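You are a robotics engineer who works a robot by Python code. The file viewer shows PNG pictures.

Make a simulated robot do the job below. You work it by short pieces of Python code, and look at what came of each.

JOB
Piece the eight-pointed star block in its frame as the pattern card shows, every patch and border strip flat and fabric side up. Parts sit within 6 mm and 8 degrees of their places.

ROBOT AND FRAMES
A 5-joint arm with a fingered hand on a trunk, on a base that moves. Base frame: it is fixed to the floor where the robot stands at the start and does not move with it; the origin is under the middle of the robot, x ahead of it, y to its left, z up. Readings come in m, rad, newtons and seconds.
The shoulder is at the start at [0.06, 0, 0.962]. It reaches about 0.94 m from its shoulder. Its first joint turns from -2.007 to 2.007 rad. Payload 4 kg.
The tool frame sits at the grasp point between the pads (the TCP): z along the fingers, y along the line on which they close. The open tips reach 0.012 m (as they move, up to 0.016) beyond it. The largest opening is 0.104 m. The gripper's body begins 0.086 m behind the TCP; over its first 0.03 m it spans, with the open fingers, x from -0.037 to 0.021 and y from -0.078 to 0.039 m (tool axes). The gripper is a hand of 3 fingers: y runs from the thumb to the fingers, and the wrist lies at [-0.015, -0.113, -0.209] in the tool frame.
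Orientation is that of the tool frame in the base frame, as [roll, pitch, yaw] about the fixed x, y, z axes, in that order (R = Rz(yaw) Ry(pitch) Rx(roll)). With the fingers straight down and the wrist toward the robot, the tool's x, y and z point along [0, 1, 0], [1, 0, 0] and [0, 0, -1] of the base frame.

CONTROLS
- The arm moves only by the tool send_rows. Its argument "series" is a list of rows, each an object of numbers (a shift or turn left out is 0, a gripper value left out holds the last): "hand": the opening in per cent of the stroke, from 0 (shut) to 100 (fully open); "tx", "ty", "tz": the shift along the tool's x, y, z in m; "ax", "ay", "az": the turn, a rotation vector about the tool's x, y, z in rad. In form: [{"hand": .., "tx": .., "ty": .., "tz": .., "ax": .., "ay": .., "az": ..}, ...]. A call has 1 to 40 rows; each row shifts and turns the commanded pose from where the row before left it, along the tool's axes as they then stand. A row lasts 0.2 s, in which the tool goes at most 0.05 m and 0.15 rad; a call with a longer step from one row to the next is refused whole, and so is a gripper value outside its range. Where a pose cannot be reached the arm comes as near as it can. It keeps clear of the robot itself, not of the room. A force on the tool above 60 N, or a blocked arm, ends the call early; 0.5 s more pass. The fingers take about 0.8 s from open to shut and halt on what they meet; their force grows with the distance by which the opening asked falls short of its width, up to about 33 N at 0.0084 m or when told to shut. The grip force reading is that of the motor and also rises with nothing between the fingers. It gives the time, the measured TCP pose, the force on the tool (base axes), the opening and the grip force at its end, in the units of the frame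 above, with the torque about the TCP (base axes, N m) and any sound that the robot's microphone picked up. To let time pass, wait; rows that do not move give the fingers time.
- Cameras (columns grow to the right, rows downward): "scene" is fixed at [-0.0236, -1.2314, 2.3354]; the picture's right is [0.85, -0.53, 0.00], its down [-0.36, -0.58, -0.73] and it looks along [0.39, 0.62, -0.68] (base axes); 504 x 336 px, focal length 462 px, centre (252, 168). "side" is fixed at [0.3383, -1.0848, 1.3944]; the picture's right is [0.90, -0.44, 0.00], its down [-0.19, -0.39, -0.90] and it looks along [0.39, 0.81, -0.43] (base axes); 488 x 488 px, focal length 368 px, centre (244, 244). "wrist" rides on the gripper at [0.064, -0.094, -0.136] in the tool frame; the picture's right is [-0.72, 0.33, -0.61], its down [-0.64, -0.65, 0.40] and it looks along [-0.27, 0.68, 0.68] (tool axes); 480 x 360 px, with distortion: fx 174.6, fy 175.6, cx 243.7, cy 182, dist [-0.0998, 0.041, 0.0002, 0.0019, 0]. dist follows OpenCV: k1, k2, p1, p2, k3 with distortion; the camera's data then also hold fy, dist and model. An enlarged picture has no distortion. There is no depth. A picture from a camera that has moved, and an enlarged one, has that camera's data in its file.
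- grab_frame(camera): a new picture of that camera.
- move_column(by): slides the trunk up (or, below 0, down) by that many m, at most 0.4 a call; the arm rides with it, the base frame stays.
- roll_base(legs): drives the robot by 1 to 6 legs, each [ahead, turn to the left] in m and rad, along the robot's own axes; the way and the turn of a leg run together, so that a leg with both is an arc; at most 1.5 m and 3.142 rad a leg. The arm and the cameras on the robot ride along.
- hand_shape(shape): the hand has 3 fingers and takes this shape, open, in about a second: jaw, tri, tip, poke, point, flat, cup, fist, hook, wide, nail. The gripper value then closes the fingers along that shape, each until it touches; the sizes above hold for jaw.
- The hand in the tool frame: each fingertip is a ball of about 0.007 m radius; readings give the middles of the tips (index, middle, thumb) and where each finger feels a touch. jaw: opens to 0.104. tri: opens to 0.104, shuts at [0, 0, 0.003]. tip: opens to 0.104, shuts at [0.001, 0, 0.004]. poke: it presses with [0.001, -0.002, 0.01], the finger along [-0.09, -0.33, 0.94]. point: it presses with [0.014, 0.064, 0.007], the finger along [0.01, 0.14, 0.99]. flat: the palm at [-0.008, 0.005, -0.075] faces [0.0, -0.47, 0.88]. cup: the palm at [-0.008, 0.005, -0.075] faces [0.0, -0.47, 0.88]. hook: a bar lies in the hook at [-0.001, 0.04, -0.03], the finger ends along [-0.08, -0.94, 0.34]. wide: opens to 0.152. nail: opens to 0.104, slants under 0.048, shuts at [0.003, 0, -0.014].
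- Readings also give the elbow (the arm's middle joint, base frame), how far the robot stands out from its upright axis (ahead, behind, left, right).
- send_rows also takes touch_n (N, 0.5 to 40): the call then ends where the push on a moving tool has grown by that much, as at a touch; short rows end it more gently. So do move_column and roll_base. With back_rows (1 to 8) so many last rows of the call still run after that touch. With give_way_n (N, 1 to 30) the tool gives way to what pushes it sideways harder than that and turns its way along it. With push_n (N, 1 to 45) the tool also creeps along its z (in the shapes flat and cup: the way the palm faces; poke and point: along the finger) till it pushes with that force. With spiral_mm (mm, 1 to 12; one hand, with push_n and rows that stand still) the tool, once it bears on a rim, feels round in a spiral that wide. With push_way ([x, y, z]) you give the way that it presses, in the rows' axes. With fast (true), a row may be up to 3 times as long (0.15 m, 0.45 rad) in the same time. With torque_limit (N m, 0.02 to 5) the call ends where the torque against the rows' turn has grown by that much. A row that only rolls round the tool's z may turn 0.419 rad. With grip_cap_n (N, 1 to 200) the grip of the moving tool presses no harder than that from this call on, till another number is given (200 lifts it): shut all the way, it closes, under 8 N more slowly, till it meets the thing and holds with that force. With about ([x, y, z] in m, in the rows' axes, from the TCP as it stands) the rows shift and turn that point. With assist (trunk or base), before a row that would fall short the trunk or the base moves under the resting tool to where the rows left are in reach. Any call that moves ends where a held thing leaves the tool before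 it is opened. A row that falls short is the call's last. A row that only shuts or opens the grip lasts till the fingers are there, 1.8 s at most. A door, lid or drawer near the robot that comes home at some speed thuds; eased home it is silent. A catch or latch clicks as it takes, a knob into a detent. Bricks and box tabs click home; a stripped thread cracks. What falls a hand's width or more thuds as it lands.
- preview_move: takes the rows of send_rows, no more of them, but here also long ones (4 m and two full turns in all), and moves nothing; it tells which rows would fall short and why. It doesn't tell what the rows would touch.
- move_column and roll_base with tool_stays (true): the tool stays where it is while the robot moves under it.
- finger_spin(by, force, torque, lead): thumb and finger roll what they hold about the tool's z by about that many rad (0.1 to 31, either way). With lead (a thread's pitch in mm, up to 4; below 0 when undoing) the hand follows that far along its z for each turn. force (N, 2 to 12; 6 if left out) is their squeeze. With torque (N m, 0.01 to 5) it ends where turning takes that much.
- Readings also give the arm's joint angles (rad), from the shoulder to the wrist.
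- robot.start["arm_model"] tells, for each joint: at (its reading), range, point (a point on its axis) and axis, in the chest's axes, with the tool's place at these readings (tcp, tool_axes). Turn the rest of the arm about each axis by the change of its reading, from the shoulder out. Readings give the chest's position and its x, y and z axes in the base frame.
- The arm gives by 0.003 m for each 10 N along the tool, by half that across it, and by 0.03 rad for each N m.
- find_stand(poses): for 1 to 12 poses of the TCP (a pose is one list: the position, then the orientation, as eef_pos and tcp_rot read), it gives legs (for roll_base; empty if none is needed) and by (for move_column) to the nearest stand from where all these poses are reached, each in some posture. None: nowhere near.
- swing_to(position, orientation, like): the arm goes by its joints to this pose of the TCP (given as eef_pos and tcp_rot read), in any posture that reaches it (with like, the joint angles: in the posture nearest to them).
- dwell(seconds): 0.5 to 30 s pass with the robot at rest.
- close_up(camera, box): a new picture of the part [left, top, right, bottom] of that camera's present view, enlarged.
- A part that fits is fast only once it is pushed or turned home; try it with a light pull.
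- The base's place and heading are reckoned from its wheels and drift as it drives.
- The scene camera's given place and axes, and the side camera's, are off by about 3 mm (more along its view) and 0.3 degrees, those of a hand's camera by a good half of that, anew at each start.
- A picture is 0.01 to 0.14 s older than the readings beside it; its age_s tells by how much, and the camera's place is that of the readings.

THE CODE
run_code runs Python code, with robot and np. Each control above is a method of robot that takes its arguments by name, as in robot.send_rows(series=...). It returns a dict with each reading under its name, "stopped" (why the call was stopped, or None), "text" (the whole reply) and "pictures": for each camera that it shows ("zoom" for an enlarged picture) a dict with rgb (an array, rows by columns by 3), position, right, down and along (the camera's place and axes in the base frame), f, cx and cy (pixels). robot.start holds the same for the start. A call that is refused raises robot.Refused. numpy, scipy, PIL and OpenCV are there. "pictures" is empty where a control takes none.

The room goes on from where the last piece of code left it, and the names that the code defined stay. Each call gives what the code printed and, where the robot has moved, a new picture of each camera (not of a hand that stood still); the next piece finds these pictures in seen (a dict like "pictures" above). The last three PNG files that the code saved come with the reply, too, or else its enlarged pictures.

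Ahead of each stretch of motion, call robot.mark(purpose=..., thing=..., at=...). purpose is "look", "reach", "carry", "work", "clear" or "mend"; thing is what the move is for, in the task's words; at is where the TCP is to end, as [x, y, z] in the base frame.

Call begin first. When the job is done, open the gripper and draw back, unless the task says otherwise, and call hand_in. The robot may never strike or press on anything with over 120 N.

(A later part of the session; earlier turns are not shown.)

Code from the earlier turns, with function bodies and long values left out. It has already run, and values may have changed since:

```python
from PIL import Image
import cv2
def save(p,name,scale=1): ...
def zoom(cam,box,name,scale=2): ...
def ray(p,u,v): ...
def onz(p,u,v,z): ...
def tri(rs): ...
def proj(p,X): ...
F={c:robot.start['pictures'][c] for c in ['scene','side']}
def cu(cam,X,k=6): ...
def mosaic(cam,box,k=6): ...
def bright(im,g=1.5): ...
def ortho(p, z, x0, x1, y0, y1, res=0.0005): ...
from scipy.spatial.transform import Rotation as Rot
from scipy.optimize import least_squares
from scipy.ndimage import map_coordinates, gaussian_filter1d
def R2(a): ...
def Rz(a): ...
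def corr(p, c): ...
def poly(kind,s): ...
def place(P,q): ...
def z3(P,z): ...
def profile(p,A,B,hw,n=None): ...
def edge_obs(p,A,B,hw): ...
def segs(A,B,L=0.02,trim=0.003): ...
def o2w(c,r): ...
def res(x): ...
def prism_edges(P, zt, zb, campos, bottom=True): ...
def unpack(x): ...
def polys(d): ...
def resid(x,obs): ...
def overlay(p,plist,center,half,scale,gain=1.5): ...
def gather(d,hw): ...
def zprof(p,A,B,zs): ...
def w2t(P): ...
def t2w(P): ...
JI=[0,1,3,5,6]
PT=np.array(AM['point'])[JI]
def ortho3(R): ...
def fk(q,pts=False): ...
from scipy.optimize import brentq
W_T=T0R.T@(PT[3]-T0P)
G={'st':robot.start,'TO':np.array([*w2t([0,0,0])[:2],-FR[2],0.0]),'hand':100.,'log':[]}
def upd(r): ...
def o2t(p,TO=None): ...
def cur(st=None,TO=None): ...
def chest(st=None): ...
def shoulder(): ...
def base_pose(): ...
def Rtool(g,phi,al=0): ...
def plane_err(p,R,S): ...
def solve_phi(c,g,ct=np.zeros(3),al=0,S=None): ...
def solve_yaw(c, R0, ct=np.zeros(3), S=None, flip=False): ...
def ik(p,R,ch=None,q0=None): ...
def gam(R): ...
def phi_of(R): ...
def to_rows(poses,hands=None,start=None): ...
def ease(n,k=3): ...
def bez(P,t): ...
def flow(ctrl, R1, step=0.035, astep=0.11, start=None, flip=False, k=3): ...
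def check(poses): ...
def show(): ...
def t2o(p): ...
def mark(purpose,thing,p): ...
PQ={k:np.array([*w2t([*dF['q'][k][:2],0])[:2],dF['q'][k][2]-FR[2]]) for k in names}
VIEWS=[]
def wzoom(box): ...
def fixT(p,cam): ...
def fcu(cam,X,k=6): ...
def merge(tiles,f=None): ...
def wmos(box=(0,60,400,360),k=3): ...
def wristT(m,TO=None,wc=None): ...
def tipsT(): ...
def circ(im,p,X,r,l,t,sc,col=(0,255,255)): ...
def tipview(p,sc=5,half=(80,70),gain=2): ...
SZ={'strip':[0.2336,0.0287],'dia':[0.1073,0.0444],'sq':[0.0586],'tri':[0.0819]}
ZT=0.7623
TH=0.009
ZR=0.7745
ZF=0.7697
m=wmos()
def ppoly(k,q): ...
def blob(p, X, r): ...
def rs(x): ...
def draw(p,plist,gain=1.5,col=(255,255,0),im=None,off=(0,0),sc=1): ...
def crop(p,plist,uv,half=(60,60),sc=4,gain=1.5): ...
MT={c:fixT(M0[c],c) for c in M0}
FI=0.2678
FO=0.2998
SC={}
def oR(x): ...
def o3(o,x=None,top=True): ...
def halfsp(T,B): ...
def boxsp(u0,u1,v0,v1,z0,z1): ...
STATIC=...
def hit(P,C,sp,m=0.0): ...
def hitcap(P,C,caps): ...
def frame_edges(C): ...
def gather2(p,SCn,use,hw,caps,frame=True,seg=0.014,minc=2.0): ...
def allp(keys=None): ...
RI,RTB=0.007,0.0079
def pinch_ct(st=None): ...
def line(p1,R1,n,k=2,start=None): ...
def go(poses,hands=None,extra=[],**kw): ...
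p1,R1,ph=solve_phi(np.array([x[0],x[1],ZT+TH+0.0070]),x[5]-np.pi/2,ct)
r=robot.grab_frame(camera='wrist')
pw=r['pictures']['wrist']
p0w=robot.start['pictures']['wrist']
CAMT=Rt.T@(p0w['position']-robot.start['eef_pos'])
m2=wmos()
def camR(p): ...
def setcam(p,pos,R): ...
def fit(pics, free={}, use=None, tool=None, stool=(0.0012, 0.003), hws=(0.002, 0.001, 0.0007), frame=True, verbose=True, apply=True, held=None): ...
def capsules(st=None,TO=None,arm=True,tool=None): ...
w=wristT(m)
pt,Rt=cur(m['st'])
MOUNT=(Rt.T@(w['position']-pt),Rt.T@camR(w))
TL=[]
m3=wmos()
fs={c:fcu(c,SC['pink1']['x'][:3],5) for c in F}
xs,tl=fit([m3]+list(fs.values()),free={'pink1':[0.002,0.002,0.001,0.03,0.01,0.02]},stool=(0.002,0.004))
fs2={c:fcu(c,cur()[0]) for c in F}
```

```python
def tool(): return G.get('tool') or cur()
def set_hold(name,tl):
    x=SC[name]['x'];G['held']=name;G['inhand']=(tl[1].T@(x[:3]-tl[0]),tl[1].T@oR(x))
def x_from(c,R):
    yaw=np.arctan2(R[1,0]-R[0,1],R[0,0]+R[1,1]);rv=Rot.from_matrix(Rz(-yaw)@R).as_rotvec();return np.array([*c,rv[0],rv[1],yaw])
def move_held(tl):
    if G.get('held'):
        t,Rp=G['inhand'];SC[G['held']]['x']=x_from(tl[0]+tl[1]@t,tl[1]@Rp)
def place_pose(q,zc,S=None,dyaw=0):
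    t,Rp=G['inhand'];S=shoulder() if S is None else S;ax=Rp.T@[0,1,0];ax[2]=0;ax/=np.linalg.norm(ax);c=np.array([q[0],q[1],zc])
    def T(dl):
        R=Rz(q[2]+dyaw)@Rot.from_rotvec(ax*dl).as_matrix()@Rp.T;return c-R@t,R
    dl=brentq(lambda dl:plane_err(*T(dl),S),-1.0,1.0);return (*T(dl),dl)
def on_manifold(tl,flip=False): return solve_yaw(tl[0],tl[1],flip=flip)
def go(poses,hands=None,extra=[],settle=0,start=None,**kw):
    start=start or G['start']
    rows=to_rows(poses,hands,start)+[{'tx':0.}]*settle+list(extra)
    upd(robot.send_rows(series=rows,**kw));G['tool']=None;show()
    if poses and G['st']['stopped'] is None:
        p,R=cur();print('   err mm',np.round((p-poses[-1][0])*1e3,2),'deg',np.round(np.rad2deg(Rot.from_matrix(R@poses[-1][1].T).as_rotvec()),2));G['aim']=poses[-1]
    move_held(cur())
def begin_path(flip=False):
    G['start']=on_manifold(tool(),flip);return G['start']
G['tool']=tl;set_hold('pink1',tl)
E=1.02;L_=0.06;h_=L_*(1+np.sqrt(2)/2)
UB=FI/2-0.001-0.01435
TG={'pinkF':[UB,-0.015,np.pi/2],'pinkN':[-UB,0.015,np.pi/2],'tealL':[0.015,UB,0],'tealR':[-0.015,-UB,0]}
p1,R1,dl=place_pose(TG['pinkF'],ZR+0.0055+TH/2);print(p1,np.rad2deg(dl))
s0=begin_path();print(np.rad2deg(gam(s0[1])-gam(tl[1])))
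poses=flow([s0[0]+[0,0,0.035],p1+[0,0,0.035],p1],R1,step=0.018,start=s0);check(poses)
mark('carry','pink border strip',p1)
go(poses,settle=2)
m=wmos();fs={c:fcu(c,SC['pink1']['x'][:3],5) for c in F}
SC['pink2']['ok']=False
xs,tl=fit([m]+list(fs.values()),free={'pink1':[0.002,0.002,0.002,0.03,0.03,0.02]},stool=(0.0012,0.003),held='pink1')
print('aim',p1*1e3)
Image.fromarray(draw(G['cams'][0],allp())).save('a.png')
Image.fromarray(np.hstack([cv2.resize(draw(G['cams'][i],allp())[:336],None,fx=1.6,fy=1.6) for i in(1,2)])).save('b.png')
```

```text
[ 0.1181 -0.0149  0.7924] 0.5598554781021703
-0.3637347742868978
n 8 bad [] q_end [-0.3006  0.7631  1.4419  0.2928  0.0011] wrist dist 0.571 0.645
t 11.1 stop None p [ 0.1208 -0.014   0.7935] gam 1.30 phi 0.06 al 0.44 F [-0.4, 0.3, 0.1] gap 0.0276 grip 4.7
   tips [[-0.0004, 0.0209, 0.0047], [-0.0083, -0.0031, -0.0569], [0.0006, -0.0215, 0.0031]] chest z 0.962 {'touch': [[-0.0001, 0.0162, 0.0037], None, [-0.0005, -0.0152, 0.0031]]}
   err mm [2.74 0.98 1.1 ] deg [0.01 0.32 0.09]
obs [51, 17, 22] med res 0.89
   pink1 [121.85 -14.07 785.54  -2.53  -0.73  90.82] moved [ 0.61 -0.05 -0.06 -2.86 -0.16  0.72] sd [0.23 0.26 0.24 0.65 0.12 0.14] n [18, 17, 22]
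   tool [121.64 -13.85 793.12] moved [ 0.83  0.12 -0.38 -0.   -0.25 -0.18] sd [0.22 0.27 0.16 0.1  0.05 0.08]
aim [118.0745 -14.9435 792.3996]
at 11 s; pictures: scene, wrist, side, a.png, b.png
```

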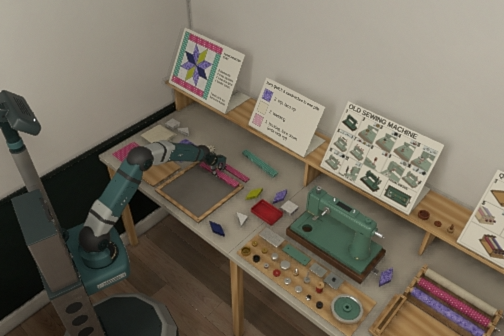

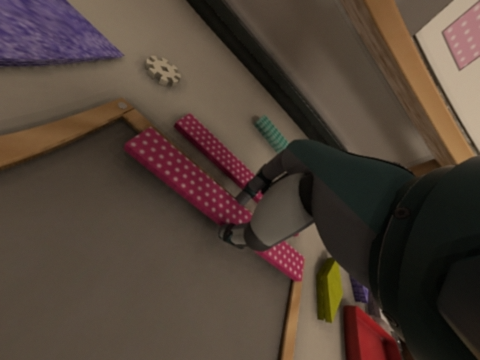

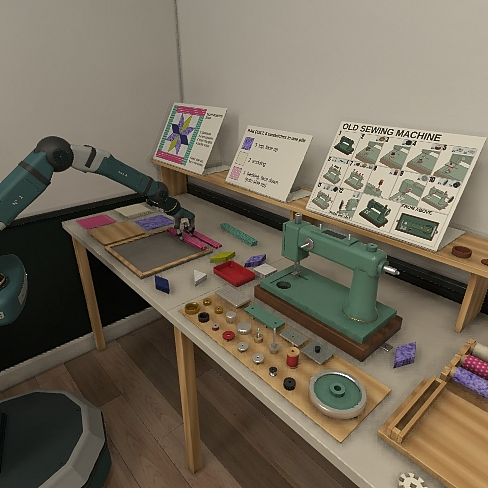

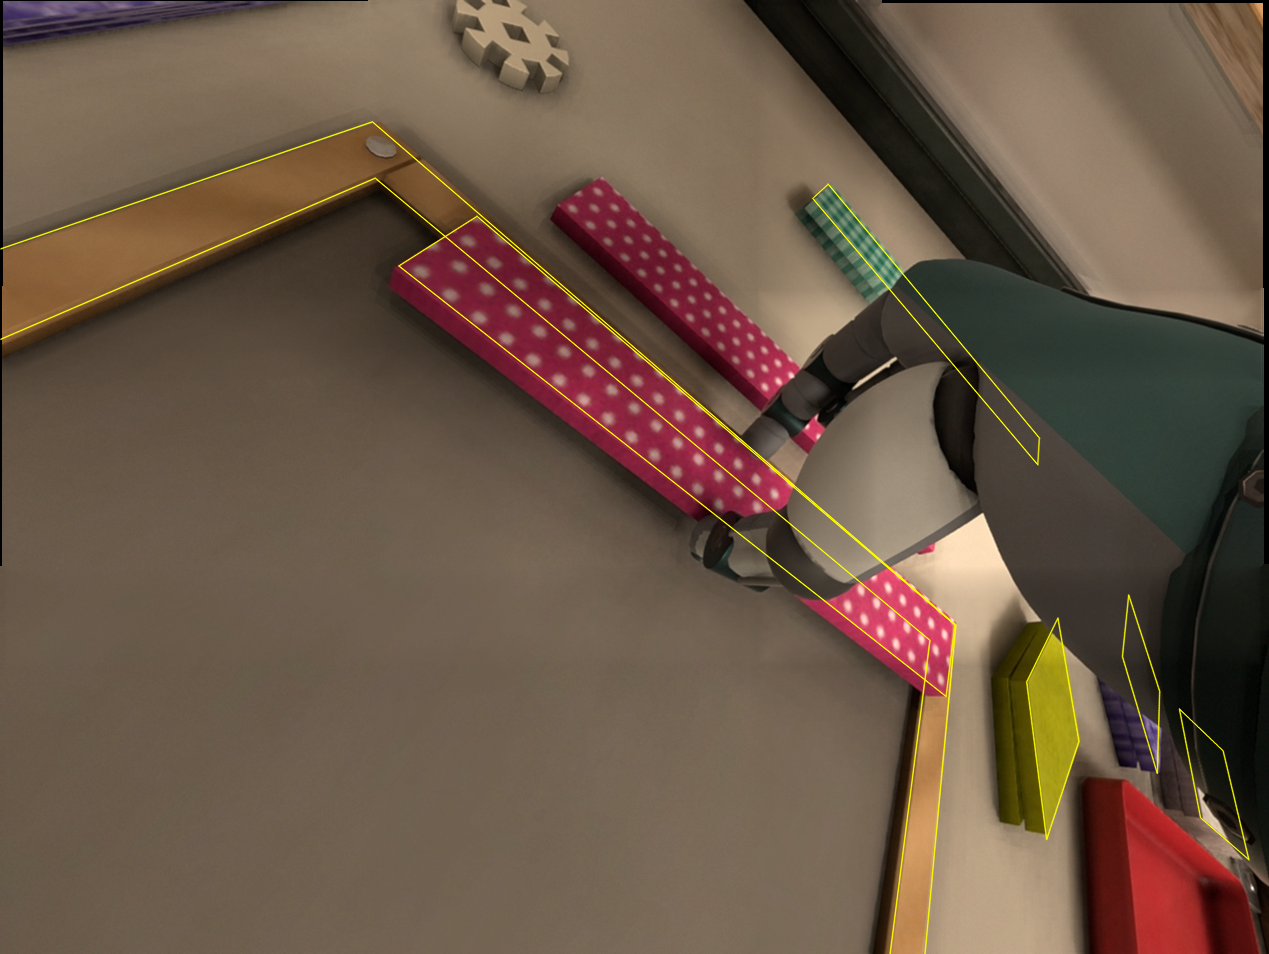

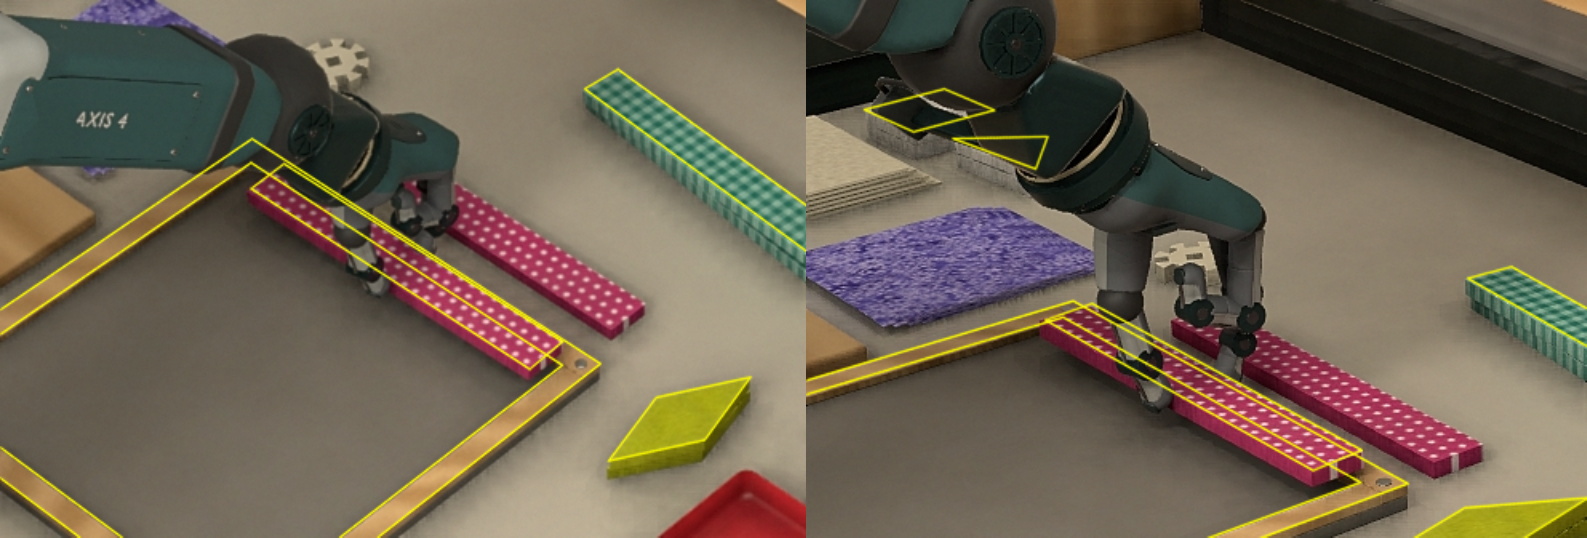

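```python
set_hold('pink1',tl);print(G['st']['joint angles'],ik(p1,R1)[0])
upd(robot.dwell(seconds=0.8));show();print(G['st']['joint angles'])
move_held(cur())
m=wmos();fs={c:fcu(c,SC['pink1']['x'][:3],5) for c in F}
xs,tl=fit([m]+list(fs.values()),free={'pink1':[0.002,0.002,0.002,0.03,0.03,0.02],'pink2':[0.003,0.003,0,0,0,0.03]},stool=(0.0012,0.003),held='pink1')
w=G['cams'][0];PL=allp()+[o3(SC['pink1'],top=False)]
ims=[crop(w,PL,uv,(65,65),4) for uv in((385,160),(435,255),(580,200),(930,665),(1030,700),(925,880))]
Image.fromarray(np.vstack([np.hstack(ims[:3]),np.hstack(ims[3:])])).save('a.png')
```

```text
[-0.302, 0.77, 0.0, 1.424, 0.0, 0.309, -0.002] [-0.3006  0.7631  1.4419  0.2928  0.0011]
t 11.9 stop None p [ 0.1209 -0.014   0.7934] gam 1.30 phi 0.06 al 0.44 F [0.0, 0.3, 0.0] gap 0.0276 grip 5.5
   tips [[-0.0004, 0.0209, 0.0047], [-0.0083, -0.0031, -0.0569], [0.0006, -0.0215, 0.0031]] chest z 0.962 {'touch': [[-0.0006, 0.0156, 0.004], None, [0.0003, -0.0144, 0.0028]]}
[-0.302, 0.77, 0.0, 1.422, 0.0, 0.309, -0.002]
obs [65, 35, 46] med res 0.57
   pink1 [119.75 -14.21 786.    -5.67  -0.86  91.56] moved [-1.34  0.    0.18 -3.39 -0.12  0.57] sd [0.27 0.27 0.31 0.59 0.19 0.17] n [19, 17, 22]
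   pink2 [192.87 -16.62 766.8    0.     0.    89.58] moved [-3.29  0.83  0.    0.    0.   -2.24] sd [0.11 0.25 0.   0.   0.   0.1 ] n [15, 18, 24]
   tool [119.89 -13.67 792.85] moved [-1.02  0.32 -0.55 -0.04 -0.34  0.04] sd [0.22 0.26 0.15 0.09 0.06 0.07]
at 12 s; pictures: scene, wrist, side, a.png
```

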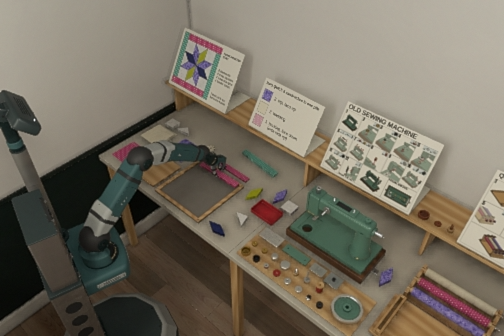

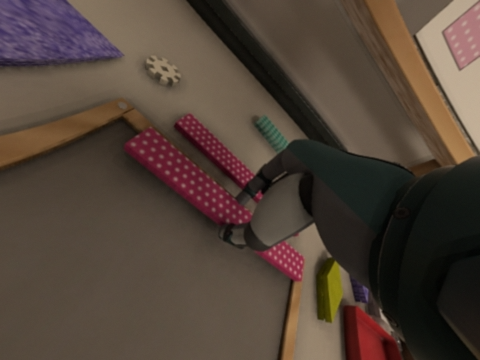

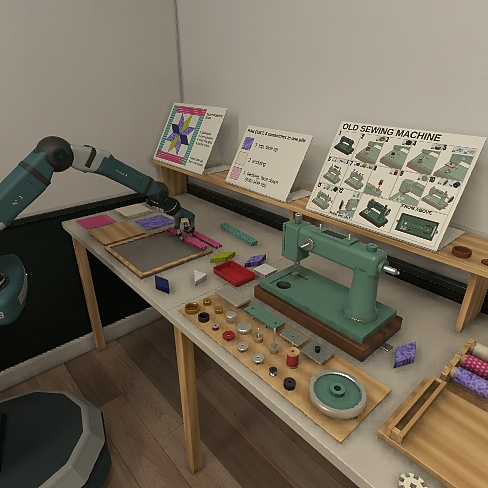

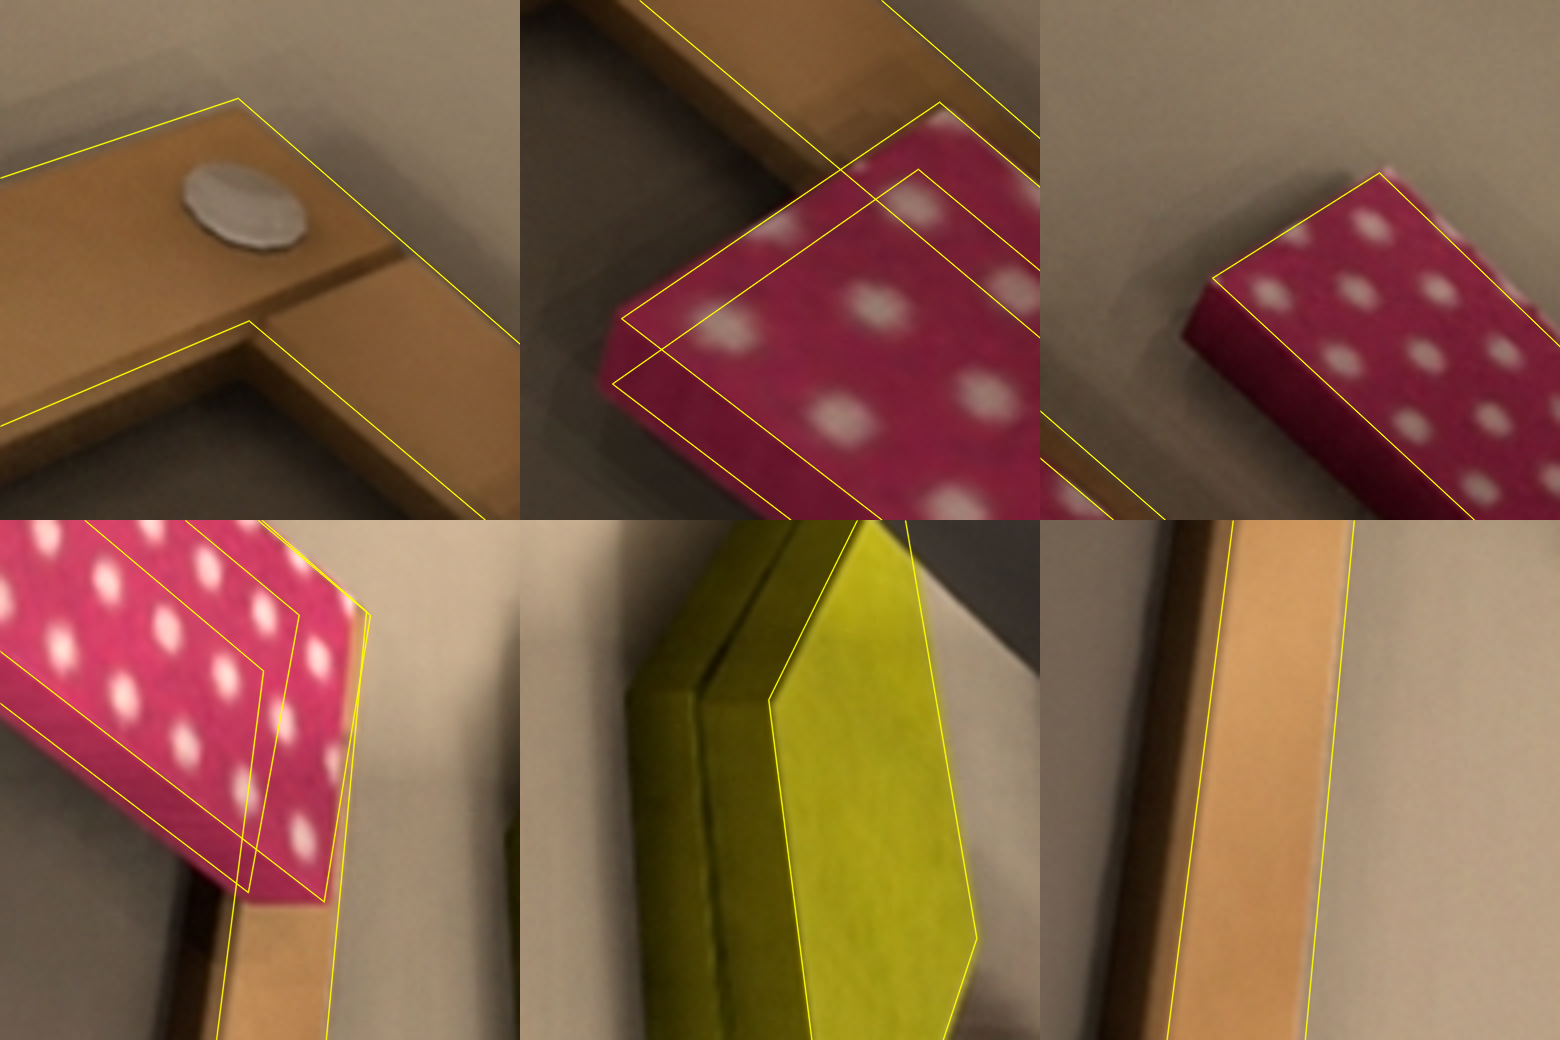

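```python
def cls_of(k):
    if k is None: return 'wood'
    for c in('pink','teal','green','pur','navy'):
        if k.startswith(c): return c
    return 'white'
def cfeat(v,c):
    v=v.astype(np.float32);R,Gc,B=v[...,0],v[...,1],v[...,2];S=R+Gc+B+8
    f={'pink':lambda:((R-Gc)/S-np.maximum(Gc-B,0)/S*1.5-0.05)/0.25,'teal':lambda:((Gc-R)/S+0.015)/0.07,'green':lambda:((Gc-B)/S-np.maximum(R-Gc,0)/S*1.5-0.08)/0.2,
       'pur':lambda:((B-Gc)/S-np.maximum(R-B,0)/S+0.02)/0.1,'navy':lambda:((B-R)/S+0.02)/0.18,'wood':lambda:((R-B)/S-np.maximum(B-Gc,0)/S*4-0.11)/0.12}[c]()
    return np.clip(f,0,1)
def edge_obs2(p,A,B,hw,inside,c,sil):
    a,b,ii=proj(p,np.array([A,B,inside]));L=np.linalg.norm(b-a)
    if L<4: return None
    t=(b-a)/L;nrm=np.array([-t[1],t[0]])
    if (ii-(a+b)/2)@nrm>0: nrm=-nrm
    n=int(min(max(L,6),50));s=np.arange(-hw-3.5,hw+3.51,0.25)
    Gd=(a+(b-a)*np.linspace(0,1,n)[:,None])[:,None,:]+s[None,:,None]*nrm-0.5
    H,W=p['rgb'].shape[:2]
    if Gd.min()<4 or Gd[...,0].max()>W-5 or Gd[...,1].max()>H-5: return None
    v=cv2.remap(p['rgb'],Gd[...,0].astype(np.float32),Gd[...,1].astype(np.float32),cv2.INTER_LINEAR).astype(np.float32)
    if c=='pink':
        f=cfeat(v,c);wi=f[:,(s>-hw-1)&(s<hw+1)].mean(1);v=v[wi>=np.percentile(wi,55)]
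    vm=v.mean(0);g=np.linalg.norm(gaussian_filter1d(vm,3,axis=0,order=1)*4,axis=1)
    sc=g.copy();q=1.0
    if c!='white':
        f=cfeat(v,c).mean(0);gf=-gaussian_filter1d(f,3.5,order=1)*4
        if sil and gf[abs(s)<=hw].max()>0.06:
            j=int(np.argmax(gf*np.exp(-0.5*(s/(1.5*hw))**2)*(abs(s)<=hw)));sc=g*np.exp(-0.5*((s-s[j])/0.8)**2)
            i=int(np.argmax(sc))
            k0=i
            while 0<i<len(s)-1 and (g[i+1]>g[i] or g[i-1]>g[i]): i+=1 if g[i+1]>g[i] else -1
            if abs(s[i]-s[j])>1.3 or i<=0 or i>=len(s)-1: return (a+b)/2+nrm*s[j],nrm,3.0
            d=0.5*(g[i-1]-g[i+1])/(g[i-1]-2*g[i]+g[i+1]-1e-9);return (a+b)/2+nrm*(s[i]+0.25*d),nrm,max(g[i],4)
        q=0.5 if (sil or c in('pink','teal','pur')) else 1
    i=int(np.argmax(g*np.exp(-0.5*(s/hw)**2)*(abs(s)<=hw)))
    while 0<i<len(s)-1 and (g[i+1]>g[i] or g[i-1]>g[i]): i+=1 if g[i+1]>g[i] else -1
    if i<=0 or i>=len(s)-1 or abs(s[i])>hw+1: return None
    d=0.5*(g[i-1]-g[i+1])/(g[i-1]-2*g[i]+g[i+1]-1e-9);return (a+b)/2+nrm*(s[i]+0.25*d),nrm,min(g[i],6)*q
def frame_edges(C):
    E=[]
    for i in range(4):
        n=np.array([*R2(i*np.pi/2)@[1,0],0]);t=np.array([-n[1],n[0],0]);up=np.array([0,0,1.]);b=BEV
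        for half,sg,zb in((FO/2,1,ZF),(FI/2,-1,ZF)):
            no=n*sg;v=C-(n*half+up*ZR);v=v-t*(v@t);v/=np.linalg.norm(v);f=no@v;L=half-0.004 if sg<0 else half-0.018
            if f<-0.1:
                mm=no*v[2]-up*f;c=n*half-no*b+up*(ZR-b)+b*mm;E.append((c-t*L,c+t*L,1.0,-no*0.003))
            elif f>0.3:
                c=n*half+up*zb;E.append((c-t*L,c+t*L,0.5,up*0.002))
    return E
BEV=0.001
def gather2(p,SCn,use,hw,caps,frame=True,seg=0.014,minc=1.5):
    C=p['position'];sps={k:halfsp(o3(o),o3(o,top=False)) for k,o in SCn.items()};cand=[]
    for k in use:
        o=SCn[k];Pl=poly(o['kind'],SZ[o['kind']]);Ro=oR(o['x']);N=sps[k][0]
        for i in range(len(Pl)):
            a,b=Pl[i],Pl[(i+1)%len(Pl)];mid=Ro@[*(a+b)/2,0]+o['x'][:3];v=C-mid;v/=np.linalg.norm(v);f=N[2+i]@v
            for z,wgt in((TH/2,1.0 if f<0 else 0.7),(-TH/2,0.8)):
                if z<0 and f<0.15: continue
                if z>0 and 0<f<0.15: continue
                A=np.array([*a,z]);B=np.array([*b,z]);ins=-N[2+i]*0.003 if z>0 else N[0]*0.003
                for t0,t1 in segs(A,B,seg*(1.6 if o['kind']=='strip' else 1),0.002):
                    la,lb=A+(B-A)*t0,A+(B-A)*t1;cand.append((k,la,lb,Ro@la+o['x'][:3],Ro@lb+o['x'][:3],wgt,ins,z<0 or f<0))
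    if frame:
        for A,B,wgt,ins in frame_edges(C):
            for t0,t1 in segs(A,B,0.025,0.001): la,lb=A+(B-A)*t0,A+(B-A)*t1;cand.append((None,la,lb,la,lb,wgt,ins,True))
    if not cand: return []
    P=np.array([[c[3],(c[3]+c[4])/2,c[4]] for c in cand]).reshape(-1,3);own=np.repeat([str(c[0]) for c in cand],3)
    bad=hitcap(P,C,caps)|((P-C)@p['along']<0.03)
    for k,sp in sps.items():
        bad|=hit(P+[0,0,0.0003],C,sp,-0.0001)&(own!=k)&(own!='None')
        bad|=hit(P,C,sp,0.0012)&(own=='None')
    for j,sp in enumerate(STATIC): bad|=hit(P+[0,0,0.0003],C,sp,0)&((own!='None')|(j>3))
    bad=bad.reshape(-1,3).any(1);obs=[]
    for c,bd in zip(cand,bad):
        if bd: continue
        mid=(c[3]+c[4])/2;dist=(mid-C)@p['along'];h=max(1.2,hw*p['f']/dist)
        e=edge_obs2(p,c[3],c[4],min(h,25),mid+c[6],cls_of(c[0]),c[7])
        if e is not None and e[2]>minc: obs.append((c[0],(c[1]+c[2])/2,e[0],e[1],c[5]*min(1,e[2]/6)))
    return obs
def resview(i=0,mag=8,gain=1.5):
    p=G['cams'][i];im=draw(p,allp(),gain);ks,L,mm,nr,wg=G['obs'][i]
    for k,l,m_,n_,w_ in zip(ks,L,mm,nr,wg):
        X=l if k=='None' else oR(SC[k]['x'])@l+SC[k]['x'][:3];u=proj(p,X)[0];e=(m_-u)@n_
        cv2.line(im,tuple(np.round(u).astype(int)),tuple(np.round(u+n_*e*mag).astype(int)),(0,255,255) if w_>0.45 else (255,0,255),2)
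    return im
SC['pink1']['x'][3]=0
for it in range(2):
    xs,tl=fit([m]+list(fs.values()),free={'pink1':[0.003,0.003,0.002,0.015,0.03,0.02],'pink2':[0.003,0.003,0,0,0,0.03]},stool=(0.0012,0.003),hws=(0.003,0.002,0.001))
Image.fromarray(resview()).save('a.png')
Image.fromarray(np.hstack([cv2.resize(resview(i)[:336],None,fx=1.6,fy=1.6) for i in(1,2)])).save('b.png')
```

```text
obs [68, 35, 46] med res 0.64
   pink1 [119.38 -14.23 785.99  -2.84  -1.09  92.04] moved [-0.37 -0.01 -0.01 -2.84 -0.23  0.47] sd [0.25 0.26 0.25 0.57 0.14 0.14] n [19, 17, 22]
   pink2 [193.75 -16.76 766.8    0.     0.    89.78] moved [ 0.89 -0.15  0.    0.    0.    0.19] sd [0.13 0.24 0.   0.   0.   0.12] n [15, 18, 24]
   tool [120.01 -13.51 792.64] moved [-0.9   0.48 -0.76 -0.09 -0.05 -0.05] sd [0.19 0.25 0.15 0.09 0.05 0.07]
obs [68, 37, 49] med res 0.65
   pink1 [119.7  -14.24 786.    -4.67  -1.09  91.77] moved [ 0.32 -0.01  0.01 -1.83 -0.   -0.27] sd [0.23 0.28 0.22 0.52 0.13 0.13] n [20, 19, 25]
   pink2 [193.74 -16.75 766.8    0.     0.    89.79] moved [-0.01  0.01  0.    0.    0.    0.02] sd [0.13 0.24 0.   0.   0.   0.12] n [15, 18, 24]
   tool [120.04 -13.48 792.61] moved [-0.87  0.52 -0.79 -0.11 -0.06 -0.04] sd [0.2  0.26 0.15 0.09 0.05 0.07]
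at 12 s; pictures: a.png, b.png
```

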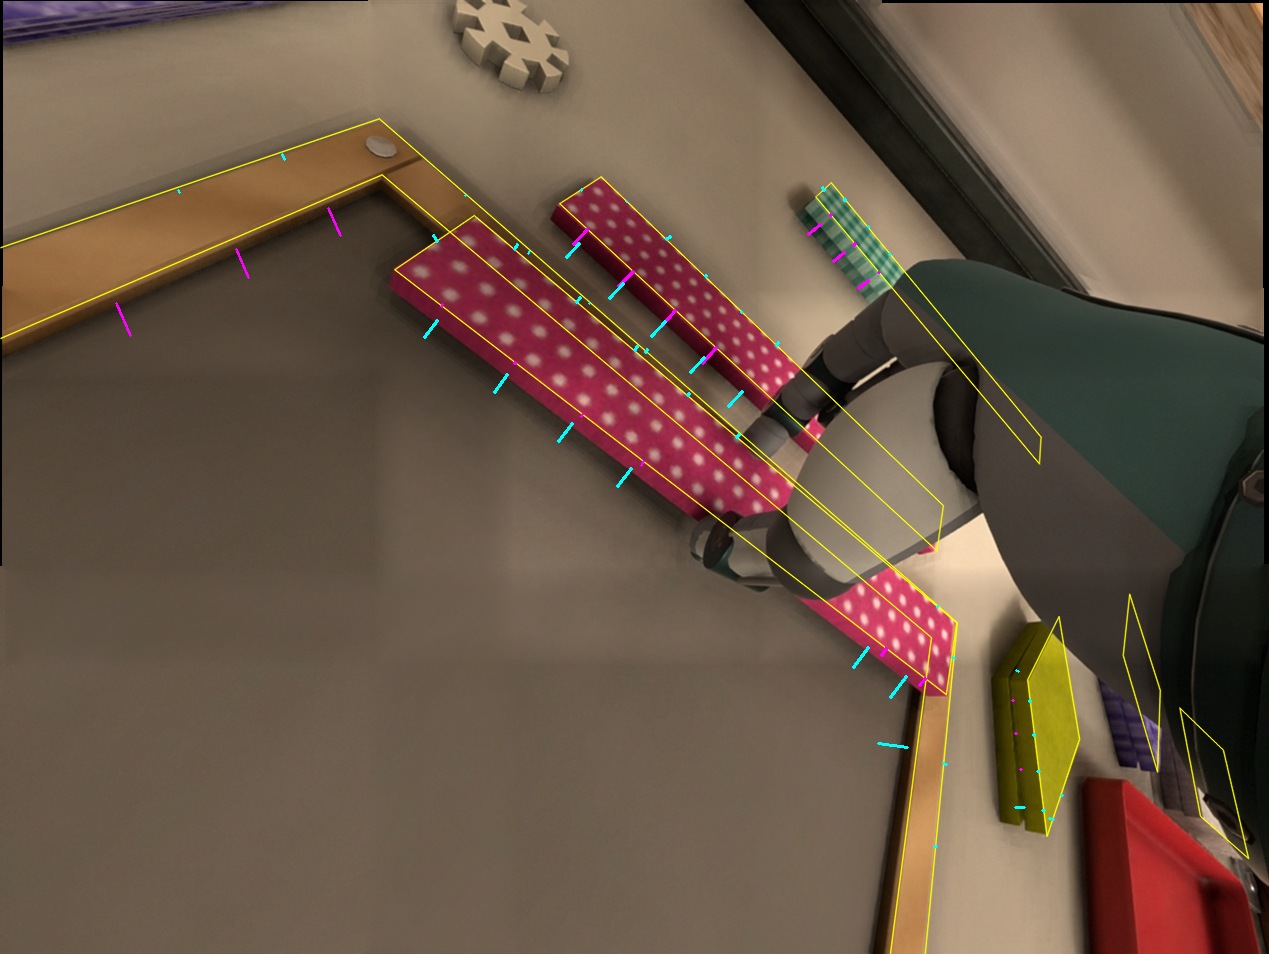

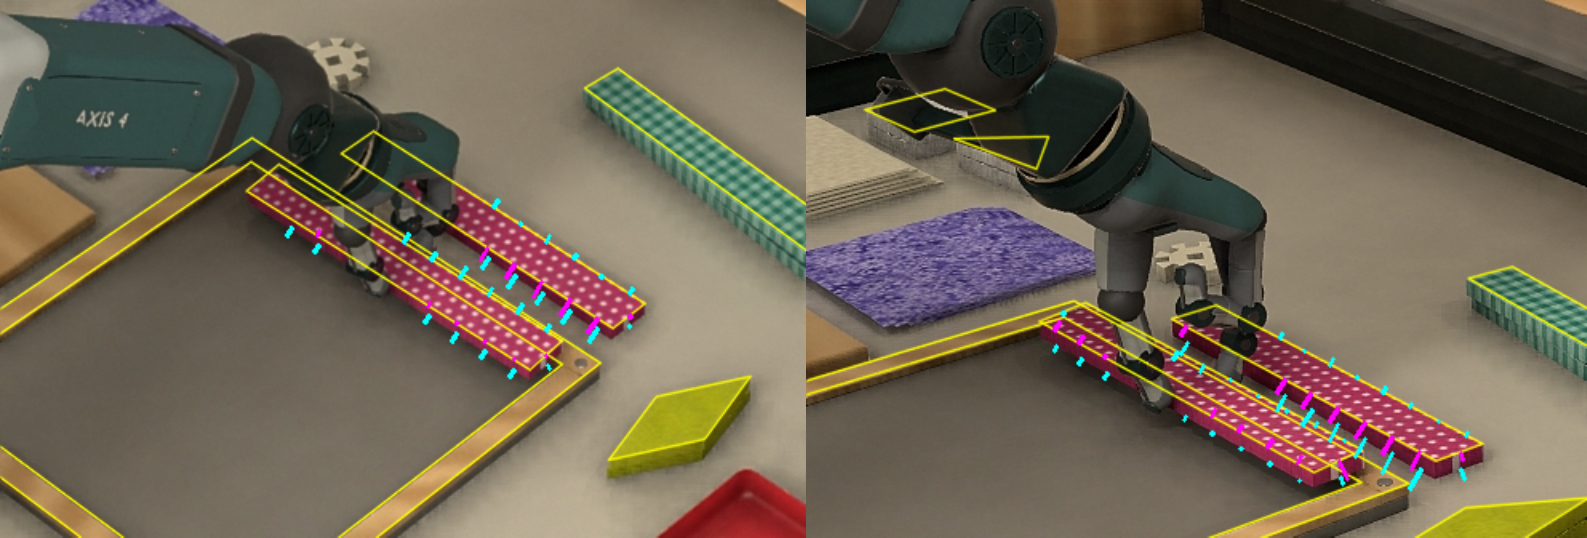

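```python
import copy
SC0=copy.deepcopy(SC);SC0['pink1']['x']=np.array([*PQ['pink'][:2],ZT+1.5*TH,0,0,PQ['pink'][2]])
for k in SC0: SC0[k]['ok']=True
DATA=[(MT['scene'],0,None),(MT['side'],0,None),(VIEWS[0],0,TL[0]),(VIEWS[1],0,TL[1]),(m,1,tl),(fs['scene'],1,None),(fs['side'],1,None)]
def gfit(hw):
    global TH,FI,FO,ZR,ZF,ZT,DATA
    keys=list(SC0);O=[];S1=copy.deepcopy(SC0);S1['pink1']['x']=SC['pink1']['x'].copy()
    def cam(p,tl): return p if tl is None else setcam(p,tl[0]+tl[1]@MOUNT[0],tl[1]@MOUNT[1])
    for p,ep,t in DATA:
        caps=[] if (ep==0 and t is None) else capsules(p.get('st'),None,arm=t is None,tool=t or tl)
        ob=gather2(cam(p,t),S1 if ep else SC0,keys,hw,caps)
        ob=[o for o in ob if not(str(o[0]).endswith('2') and o[1][2]>0 and not(ep and o[0]=='pink2'))]
        O.append((np.array([str(o[0]) for o in ob]),*[np.array([o[j] for o in ob]) for j in(1,2,3,4)]))
    nk=len(keys);wi=[i for i,dd in enumerate(DATA) if dd[2] is not None]
    def un(x):
        x=x*1e-3;return dict(sl=x[0],sw=x[1],da=x[2],db=x[3],sq=x[4],tr=x[5],th=x[6],fi=x[7],fo=x[8],zr=x[9],zf=x[10],zt=x[11],q=x[12:12+3*nk].reshape(-1,3)*[1,1,10],h=x[12+3*nk:18+3*nk]*[1,1,1,10,10,10],t=x[18+3*nk:].reshape(-1,6)*[1,1,1,3,3,3])
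    def rs(x):
        v=un(x);r=[]
        scl={'strip':[1+v['sl']/SZ['strip'][0],1+v['sw']/SZ['strip'][1]],'dia':[1+v['da']/SZ['dia'][0],1+v['db']/SZ['dia'][1]],'sq':[1+v['sq']/SZ['sq'][0]]*2,'tri':[1+v['tr']/SZ['tri'][0]]*2}
        for j,((p,ep,t),(ks,L,mm,nr,wg)) in enumerate(zip(DATA,O)):
            if t is not None: dt=v['t'][wi.index(j)];p=cam(p,(t[0]+dt[:3],Rot.from_rotvec(dt[3:]).as_matrix()@t[1]))
            Wp=L.copy()
            for k in set(ks):
                s_=ks==k
                if k=='None':
                    P=L[s_].copy();ax=np.argmax(abs(P[:,:2]),1);ar=np.arange(len(P));out=abs(P[ar,ax])>0.142
                    P[ar,ax]+=np.sign(P[ar,ax])*np.where(out,v['fo'],v['fi'])/2;P[:,2]+=np.where(P[:,2]>ZF+0.002,v['zr'],v['zf']);Wp[s_]=P;continue
                if ep and k=='pink1': xx=S1[k]['x']+v['h']
                else: xx=SC0[k]['x'].copy();xx[[0,1,5]]+=v['q'][keys.index(k)];xx[2]+=v['zt']+v['th']*(1.5 if k[-1]=='1' else 0.5)
                Wp[s_]=(L[s_]*[*scl[SC0[k]['kind']],1+v['th']/TH])@oR(xx).T+xx[:3]
            dist=(Wp-p['position'])@p['along'];sg=np.hypot(0.35,0.0002*p['f']/dist)
            e=((proj(p,Wp)-mm)*nr).sum(1)/sg;sc=max(1.5,hw/0.0007);r.append(wg*np.sign(e)*sc*np.sqrt(np.log1p((e/sc)**2)))
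        return np.concatenate(r+[x/2.0])
    s=least_squares(rs,np.zeros(18+3*nk+6*len(wi)),max_nfev=12);v=un(s.x)
    sd=np.sqrt(np.diag(np.linalg.inv(s.jac.T@s.jac)))[:12]
    SZ['strip']=[SZ['strip'][0]+v['sl'],SZ['strip'][1]+v['sw']];SZ['dia']=[SZ['dia'][0]+v['da'],SZ['dia'][1]+v['db']];SZ['sq']=[SZ['sq'][0]+v['sq']];SZ['tri']=[SZ['tri'][0]+v['tr']]
    TH+=v['th'];FI+=v['fi'];FO+=v['fo'];ZR+=v['zr'];ZF+=v['zf'];ZT+=v['zt']
    for i,k in enumerate(keys): SC0[k]['x'][[0,1,5]]+=v['q'][i];SC0[k]['x'][2]=ZT+TH*(1.5 if k[-1]=='1' else 0.5)
    SC['pink1']['x']+=v['h']
    for i,j in enumerate(wi): p,ep,t=DATA[j];DATA[j]=(p,ep,(t[0]+v['t'][i][:3],Rot.from_rotvec(v['t'][i][3:]).as_matrix()@t[1]))
    print('med %.2f'%np.median(abs(s.fun[:-len(s.x)])),{k:np.round(np.array(z)*1e3,2) for k,z in SZ.items()},np.round(np.array([TH,FI,FO,ZR,ZF,ZT])*1e3,2),'sd',np.round(sd,2))
SC['pink1']['x'][3]=0
for hw in(0.0025,0.0018,0.001,0.0008): gfit(hw)
print(SC['pink1']['x']*[1e3,1e3,1e3,57.3,57.3,57.3])
for p,ep,t in DATA:
    if t is not None: c=cur(p['st']);print(t[0]*1e3,(t[0]-c[0])*1e3,np.rad2deg(Rot.from_matrix(t[1]@c[1].T).as_rotvec()))
for k in SC0: print(k,np.round(SC0[k]['x']*[1e3,1e3,1e3,57.3,57.3,57.3],2))
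```

```text
med 0.45 {'strip': array([233.35,  30.08]), 'dia': array([107.17,  44.31]), 'sq': array([58.37]), 'tri': array([80.31])} [  9.51 268.66 300.41 774.44 768.77 761.41] sd [0.23 0.09 0.38 0.15 0.14 0.36 0.04 0.2  0.2  0.1  0.14 0.1 ]
med 0.39 {'strip': array([233.47,  30.1 ]), 'dia': array([107.1,  44.2]), 'sq': array([58.3]), 'tri': array([80.46])} [  9.51 268.69 300.44 774.44 768.93 761.39] sd [0.24 0.1  0.4  0.15 0.15 0.4  0.05 0.2  0.2  0.1  0.15 0.1 ]
med 0.34 {'strip': array([233.48,  30.01]), 'dia': array([107.02,  44.19]), 'sq': array([58.32]), 'tri': array([81.12])} [  9.54 268.82 300.41 774.48 769.13 761.33] sd [0.25 0.11 0.41 0.16 0.15 0.43 0.05 0.21 0.21 0.1  0.17 0.1 ]
med 0.33 {'strip': array([233.48,  30.01]), 'dia': array([107.  ,  44.21]), 'sq': array([58.26]), 'tri': array([81.39])} [  9.54 268.9  300.33 774.52 769.1  761.32] sd [0.25 0.11 0.41 0.16 0.15 0.37 0.05 0.21 0.21 0.1  0.17 0.1 ]
[120.2512 -13.6079 785.3986  -1.8099  -0.7514  91.4242]
[194.9536 -16.7453 813.4929] [-0.8984 -0.0446  0.5929] [0.2599 0.0656 0.0462]
[194.9231 -16.7272 780.8016] [-0.5992  0.3992  1.2016] [0.2683 0.0487 0.1254]
[120.4018 -13.2591 792.8791] [-0.5068  0.7334 -0.5209] [-0.1355  0.0093 -0.1283]
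teal1 [324.04 -95.95 775.64   0.     0.    84.34]
teal2 [322.84 -95.08 766.1    0.     0.    82.25]
pink1 [195.12 -17.   775.64   0.     0.    91.57]
pink2 [194.25 -16.34 766.1    0.     0.    89.54]
green1 [ 143.53 -219.03  775.64    0.      0.     -8.87]
green2 [ 143.5  -217.84  766.1     0.      0.    -10.99]
purA1 [ 212.34 -320.22  775.64    0.      0.      1.28]
purA2 [ 212.18 -319.29  766.1     0.      0.     -1.18]
sqA1 [ 184.89 -396.98  775.64    0.      0.      0.39]
sqA2 [ 186.15 -397.1   766.1     0.      0.     -1.66]
triA1 [  -7.28 -279.78  775.64    0.      0.    -31.43]
triA2 [  -7.13 -279.67  766.1     0.      0.    -33.42]
navy1 [-120.6  -237.07  775.64    0.      0.     85.58]
navy2 [-120.16 -236.67  766.1     0.      0.     83.48]
purB1 [ 154.26 -910.31  775.64    0.      0.      1.11]
purB2 [ 152.55 -910.85  766.1     0.      0.     -0.98]
sqB1 [240.89 469.75 775.64   0.     0.     2.72]
sqB2 [242.99 472.1  766.1    0.     0.     2.86]
triB1 [243.76 372.57 775.64   0.     0.     6.82]
triB2 [243.93 373.53 766.1    0.     0.     5.23]
at 12 s; pictures: none, as the robot has not moved
```

```python
for k in SC0:
    if k!='pink1': SC[k]['x']=SC0[k]['x'].copy();SC[k]['ok']=True
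SZ['tri']=[0.0814];FI=0.2688;FO=0.3004
FRP=[z3(poly('sq',[FO]),ZR),z3(poly('sq',[FI]),ZR)]
STATIC[:4]=[boxsp(FI/2,FO/2,-FO/2,FO/2,ZT,ZR-0.0005),boxsp(-FO/2,-FI/2,-FO/2,FO/2,ZT,ZR-0.0005),boxsp(-FO/2,FO/2,FI/2,FO/2,ZT,ZR-0.0005),boxsp(-FO/2,FO/2,-FO/2,-FI/2,ZT,ZR-0.0005)]
G['TO']+=[-0.0006,0.0003,0,0.0004]
SC['pink1']['x'][3]=0
xs,tl=fit([m]+list(fs.values()),free={'pink1':[0.003,0.003,0.002,0.015,0.03,0.02]},stool=(0.0012,0.003),hws=(0.002,0.001,0.0007))
Image.fromarray(resview()).save('a.png')
Image.fromarray(np.hstack([cv2.resize(resview(i)[:336],None,fx=1.6,fy=1.6) for i in(1,2)])).save('b.png')
```

```text
obs [82, 17, 22] med res 0.37
   pink1 [120.14 -13.69 785.46  -1.26  -0.77  91.48] moved [-0.11 -0.08  0.06 -1.26 -0.02  0.05] sd [0.21 0.25 0.22 0.46 0.13 0.12] n [19, 17, 22]
   tool [120.22 -13.42 793.01] moved [-0.09  0.28 -0.79 -0.07  0.01 -0.06] sd [0.17 0.23 0.15 0.08 0.04 0.06]
at 12 s; pictures: a.png, b.png
```

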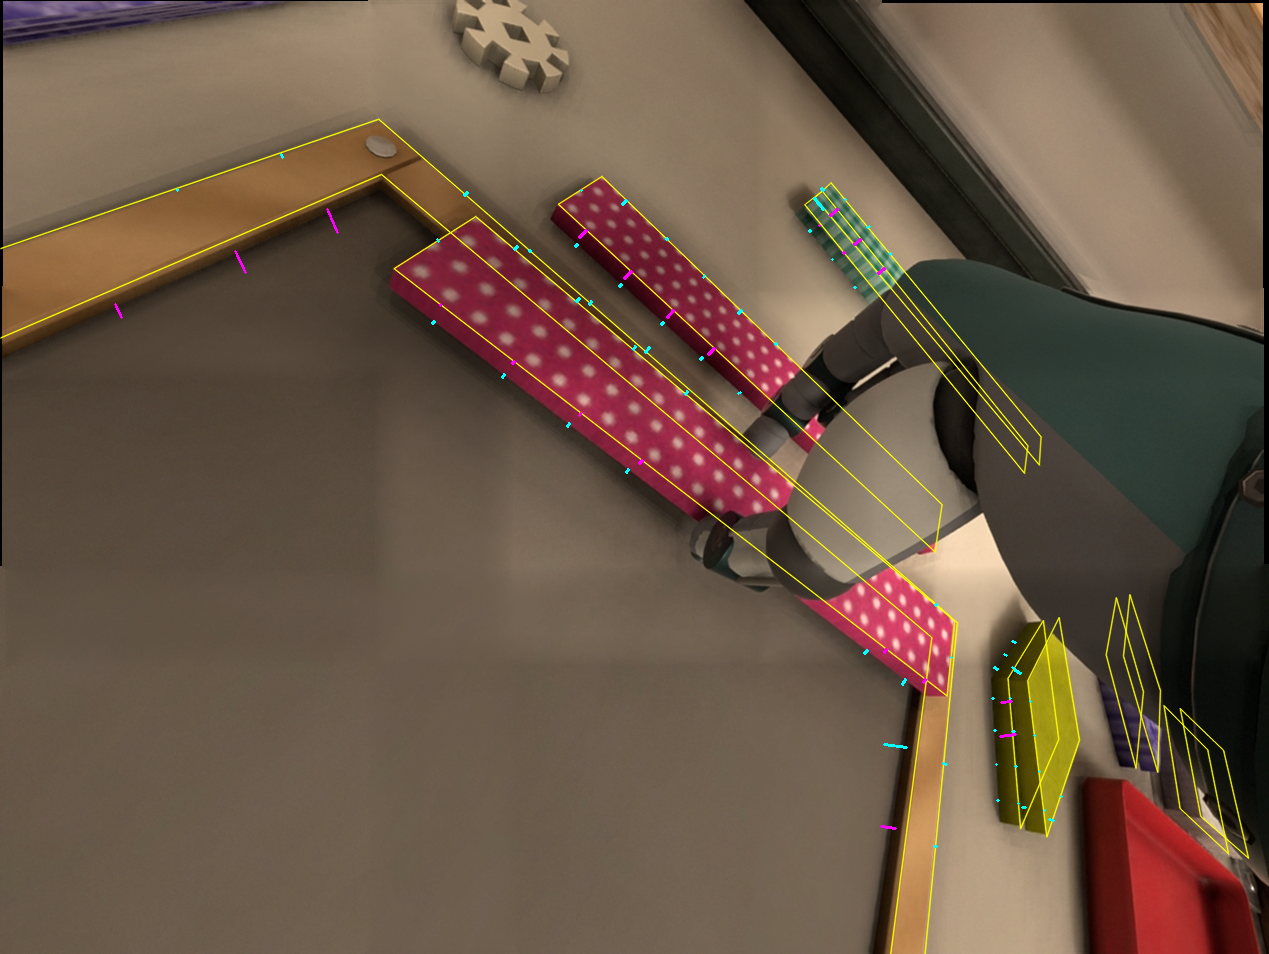

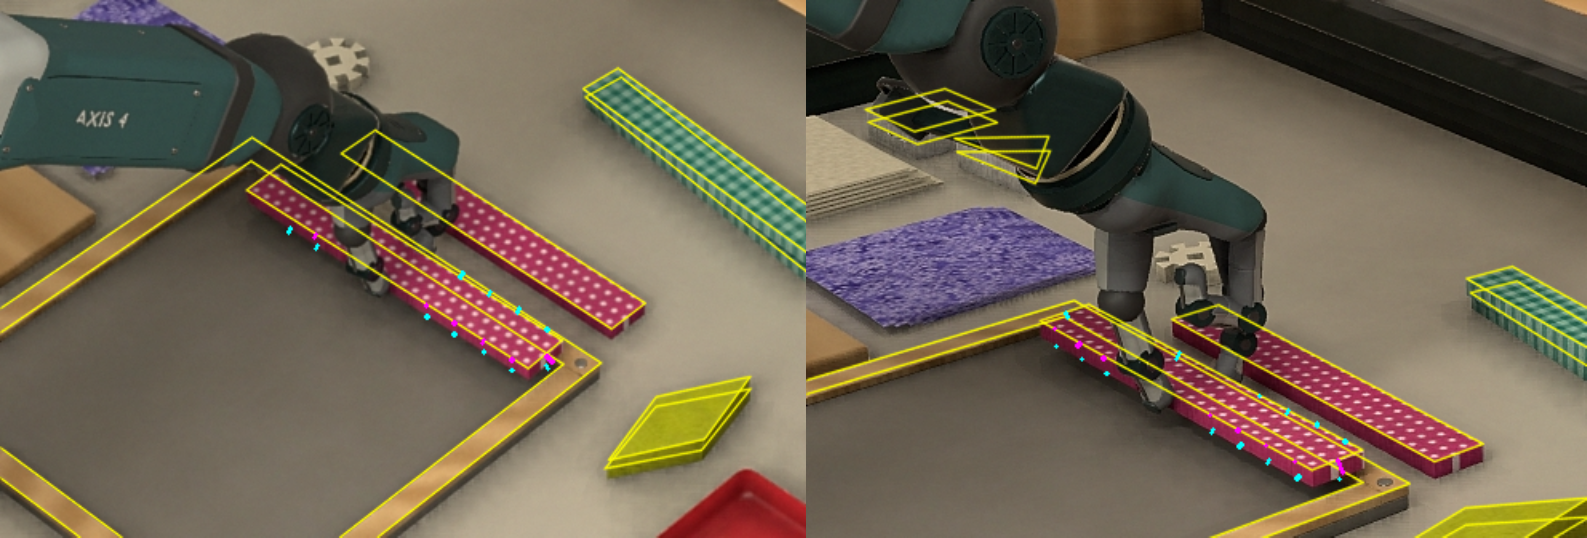

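```python
_fe=frame_edges
def frame_edges(C): return [e for e in _fe(C) if not(e[2]<1 and np.abs((e[0]+e[1])/2)[:2].max()<0.14)]
UB=FI/2-0.0008-0.015
TG={'pinkF':[UB,-0.015,np.pi/2],'pinkN':[-UB,0.015,np.pi/2],'tealL':[0.015,UB,0],'tealR':[-0.015,-UB,0]}
G['tool']=tl;set_hold('pink1',tl)
def tip_low(p,R,st=None):
    ix,md,th=np.array((st or G['st'])['fingertips']);return (R@ix+p)[2]-RI,(R@th+p)[2]-RTB
def look(free={},k=5,stool=(0.0012,0.003),hws=(0.002,0.001,0.0007),center=None,cams=('scene','side'),box=(0,60,400,360),**kw):
    hd=G.get('held');fr=dict(free)
    if hd and hd not in fr: fr[hd]=[0.002,0.002,0.0015,0.015,0.02,0.02] if SC[hd]['kind']=='strip' else [0.002,0.002,0.0015,0.03,0.03,0.03]
    c=center if center is not None else (SC[hd]['x'][:3] if hd else cur()[0])
    G['pics']=[wmos(box)]+[fcu(cm,c,k) for cm in cams]
    return refit(fr,stool,hws,**kw)
def refit(fr,stool=(0.0012,0.003),hws=(0.002,0.001,0.0007),**kw):
    hd=G.get('held')
    xs,tl=fit(G['pics'],free=fr,stool=stool,hws=hws,**kw);G['tool']=tl
    if hd: set_hold(hd,tl)
    Image.fromarray(resview(0)).save('a.png')
    if len(G['pics'])>1:
        ims=[resview(i) for i in range(1,len(G['pics']))];ims=[i[(i.shape[0]-336)//2:][:336] for i in ims]
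        Image.fromarray(cv2.resize(np.hstack(ims),None,fx=1.6,fy=1.6,interpolation=cv2.INTER_CUBIC)).save('b.png')
    return tl
p1,R1,dl=place_pose(TG['pinkF'],0.78);p1[2]+=ZR+0.0012-tip_low(p1,R1)[0];print(p1,np.rad2deg(dl))
s0=begin_path();print(np.rad2deg(gam(s0[1])-gam(tl[1])))
mark('carry','pink border strip',p1)
go(line(p1,R1,4,start=s0),settle=2);print(G['st']['joint angles'],ik(p1,R1)[0])
tl=look();print('aim',p1*1e3,tip_low(*tl))
```

```text
[ 0.1189 -0.0149  0.788 ] 1.764094670429997
0.14217629366205448
t 13.2 stop None p [ 0.1184 -0.0153  0.7893] gam -0.28 phi 0.97 al 1.41 F [-0.1, 0.2, -0.8] gap 0.0276 grip 4.8
   tips [[-0.0004, 0.0209, 0.0047], [-0.0083, -0.0031, -0.0569], [0.0006, -0.0215, 0.0031]] chest z 0.962 {'touch': [[0.0004, 0.0162, 0.0037], None, [0.0002, -0.0149, 0.0026]]}
   err mm [-0.47 -0.46  1.25] deg [-0.01 -0.29 -0.09]
[-0.297, 0.78, 0.0, 1.415, 0.0, 0.326, 0.03] [-0.2987  0.7844  1.4085  0.3322  0.0296]
obs [73, 17, 20] med res 0.34
   pink1 [117.96 -15.73 780.14  -0.32  -1.94  89.87] moved [-0.22 -0.26 -1.6  -0.02 -0.18 -0.06] sd [0.22 0.3  0.24 0.47 0.16 0.14] n [19, 17, 20]
   tool [118.27 -15.47 787.63] moved [-0.12 -0.14 -1.67  0.07  0.13 -0.1 ] sd [0.17 0.23 0.13 0.08 0.04 0.08]
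aim [118.851  -14.8632 788.0478] (np.float64(0.775365002263692), np.float64(0.7772240335560067))
at 13 s; pictures: scene, wrist, side, a.png, b.png
```

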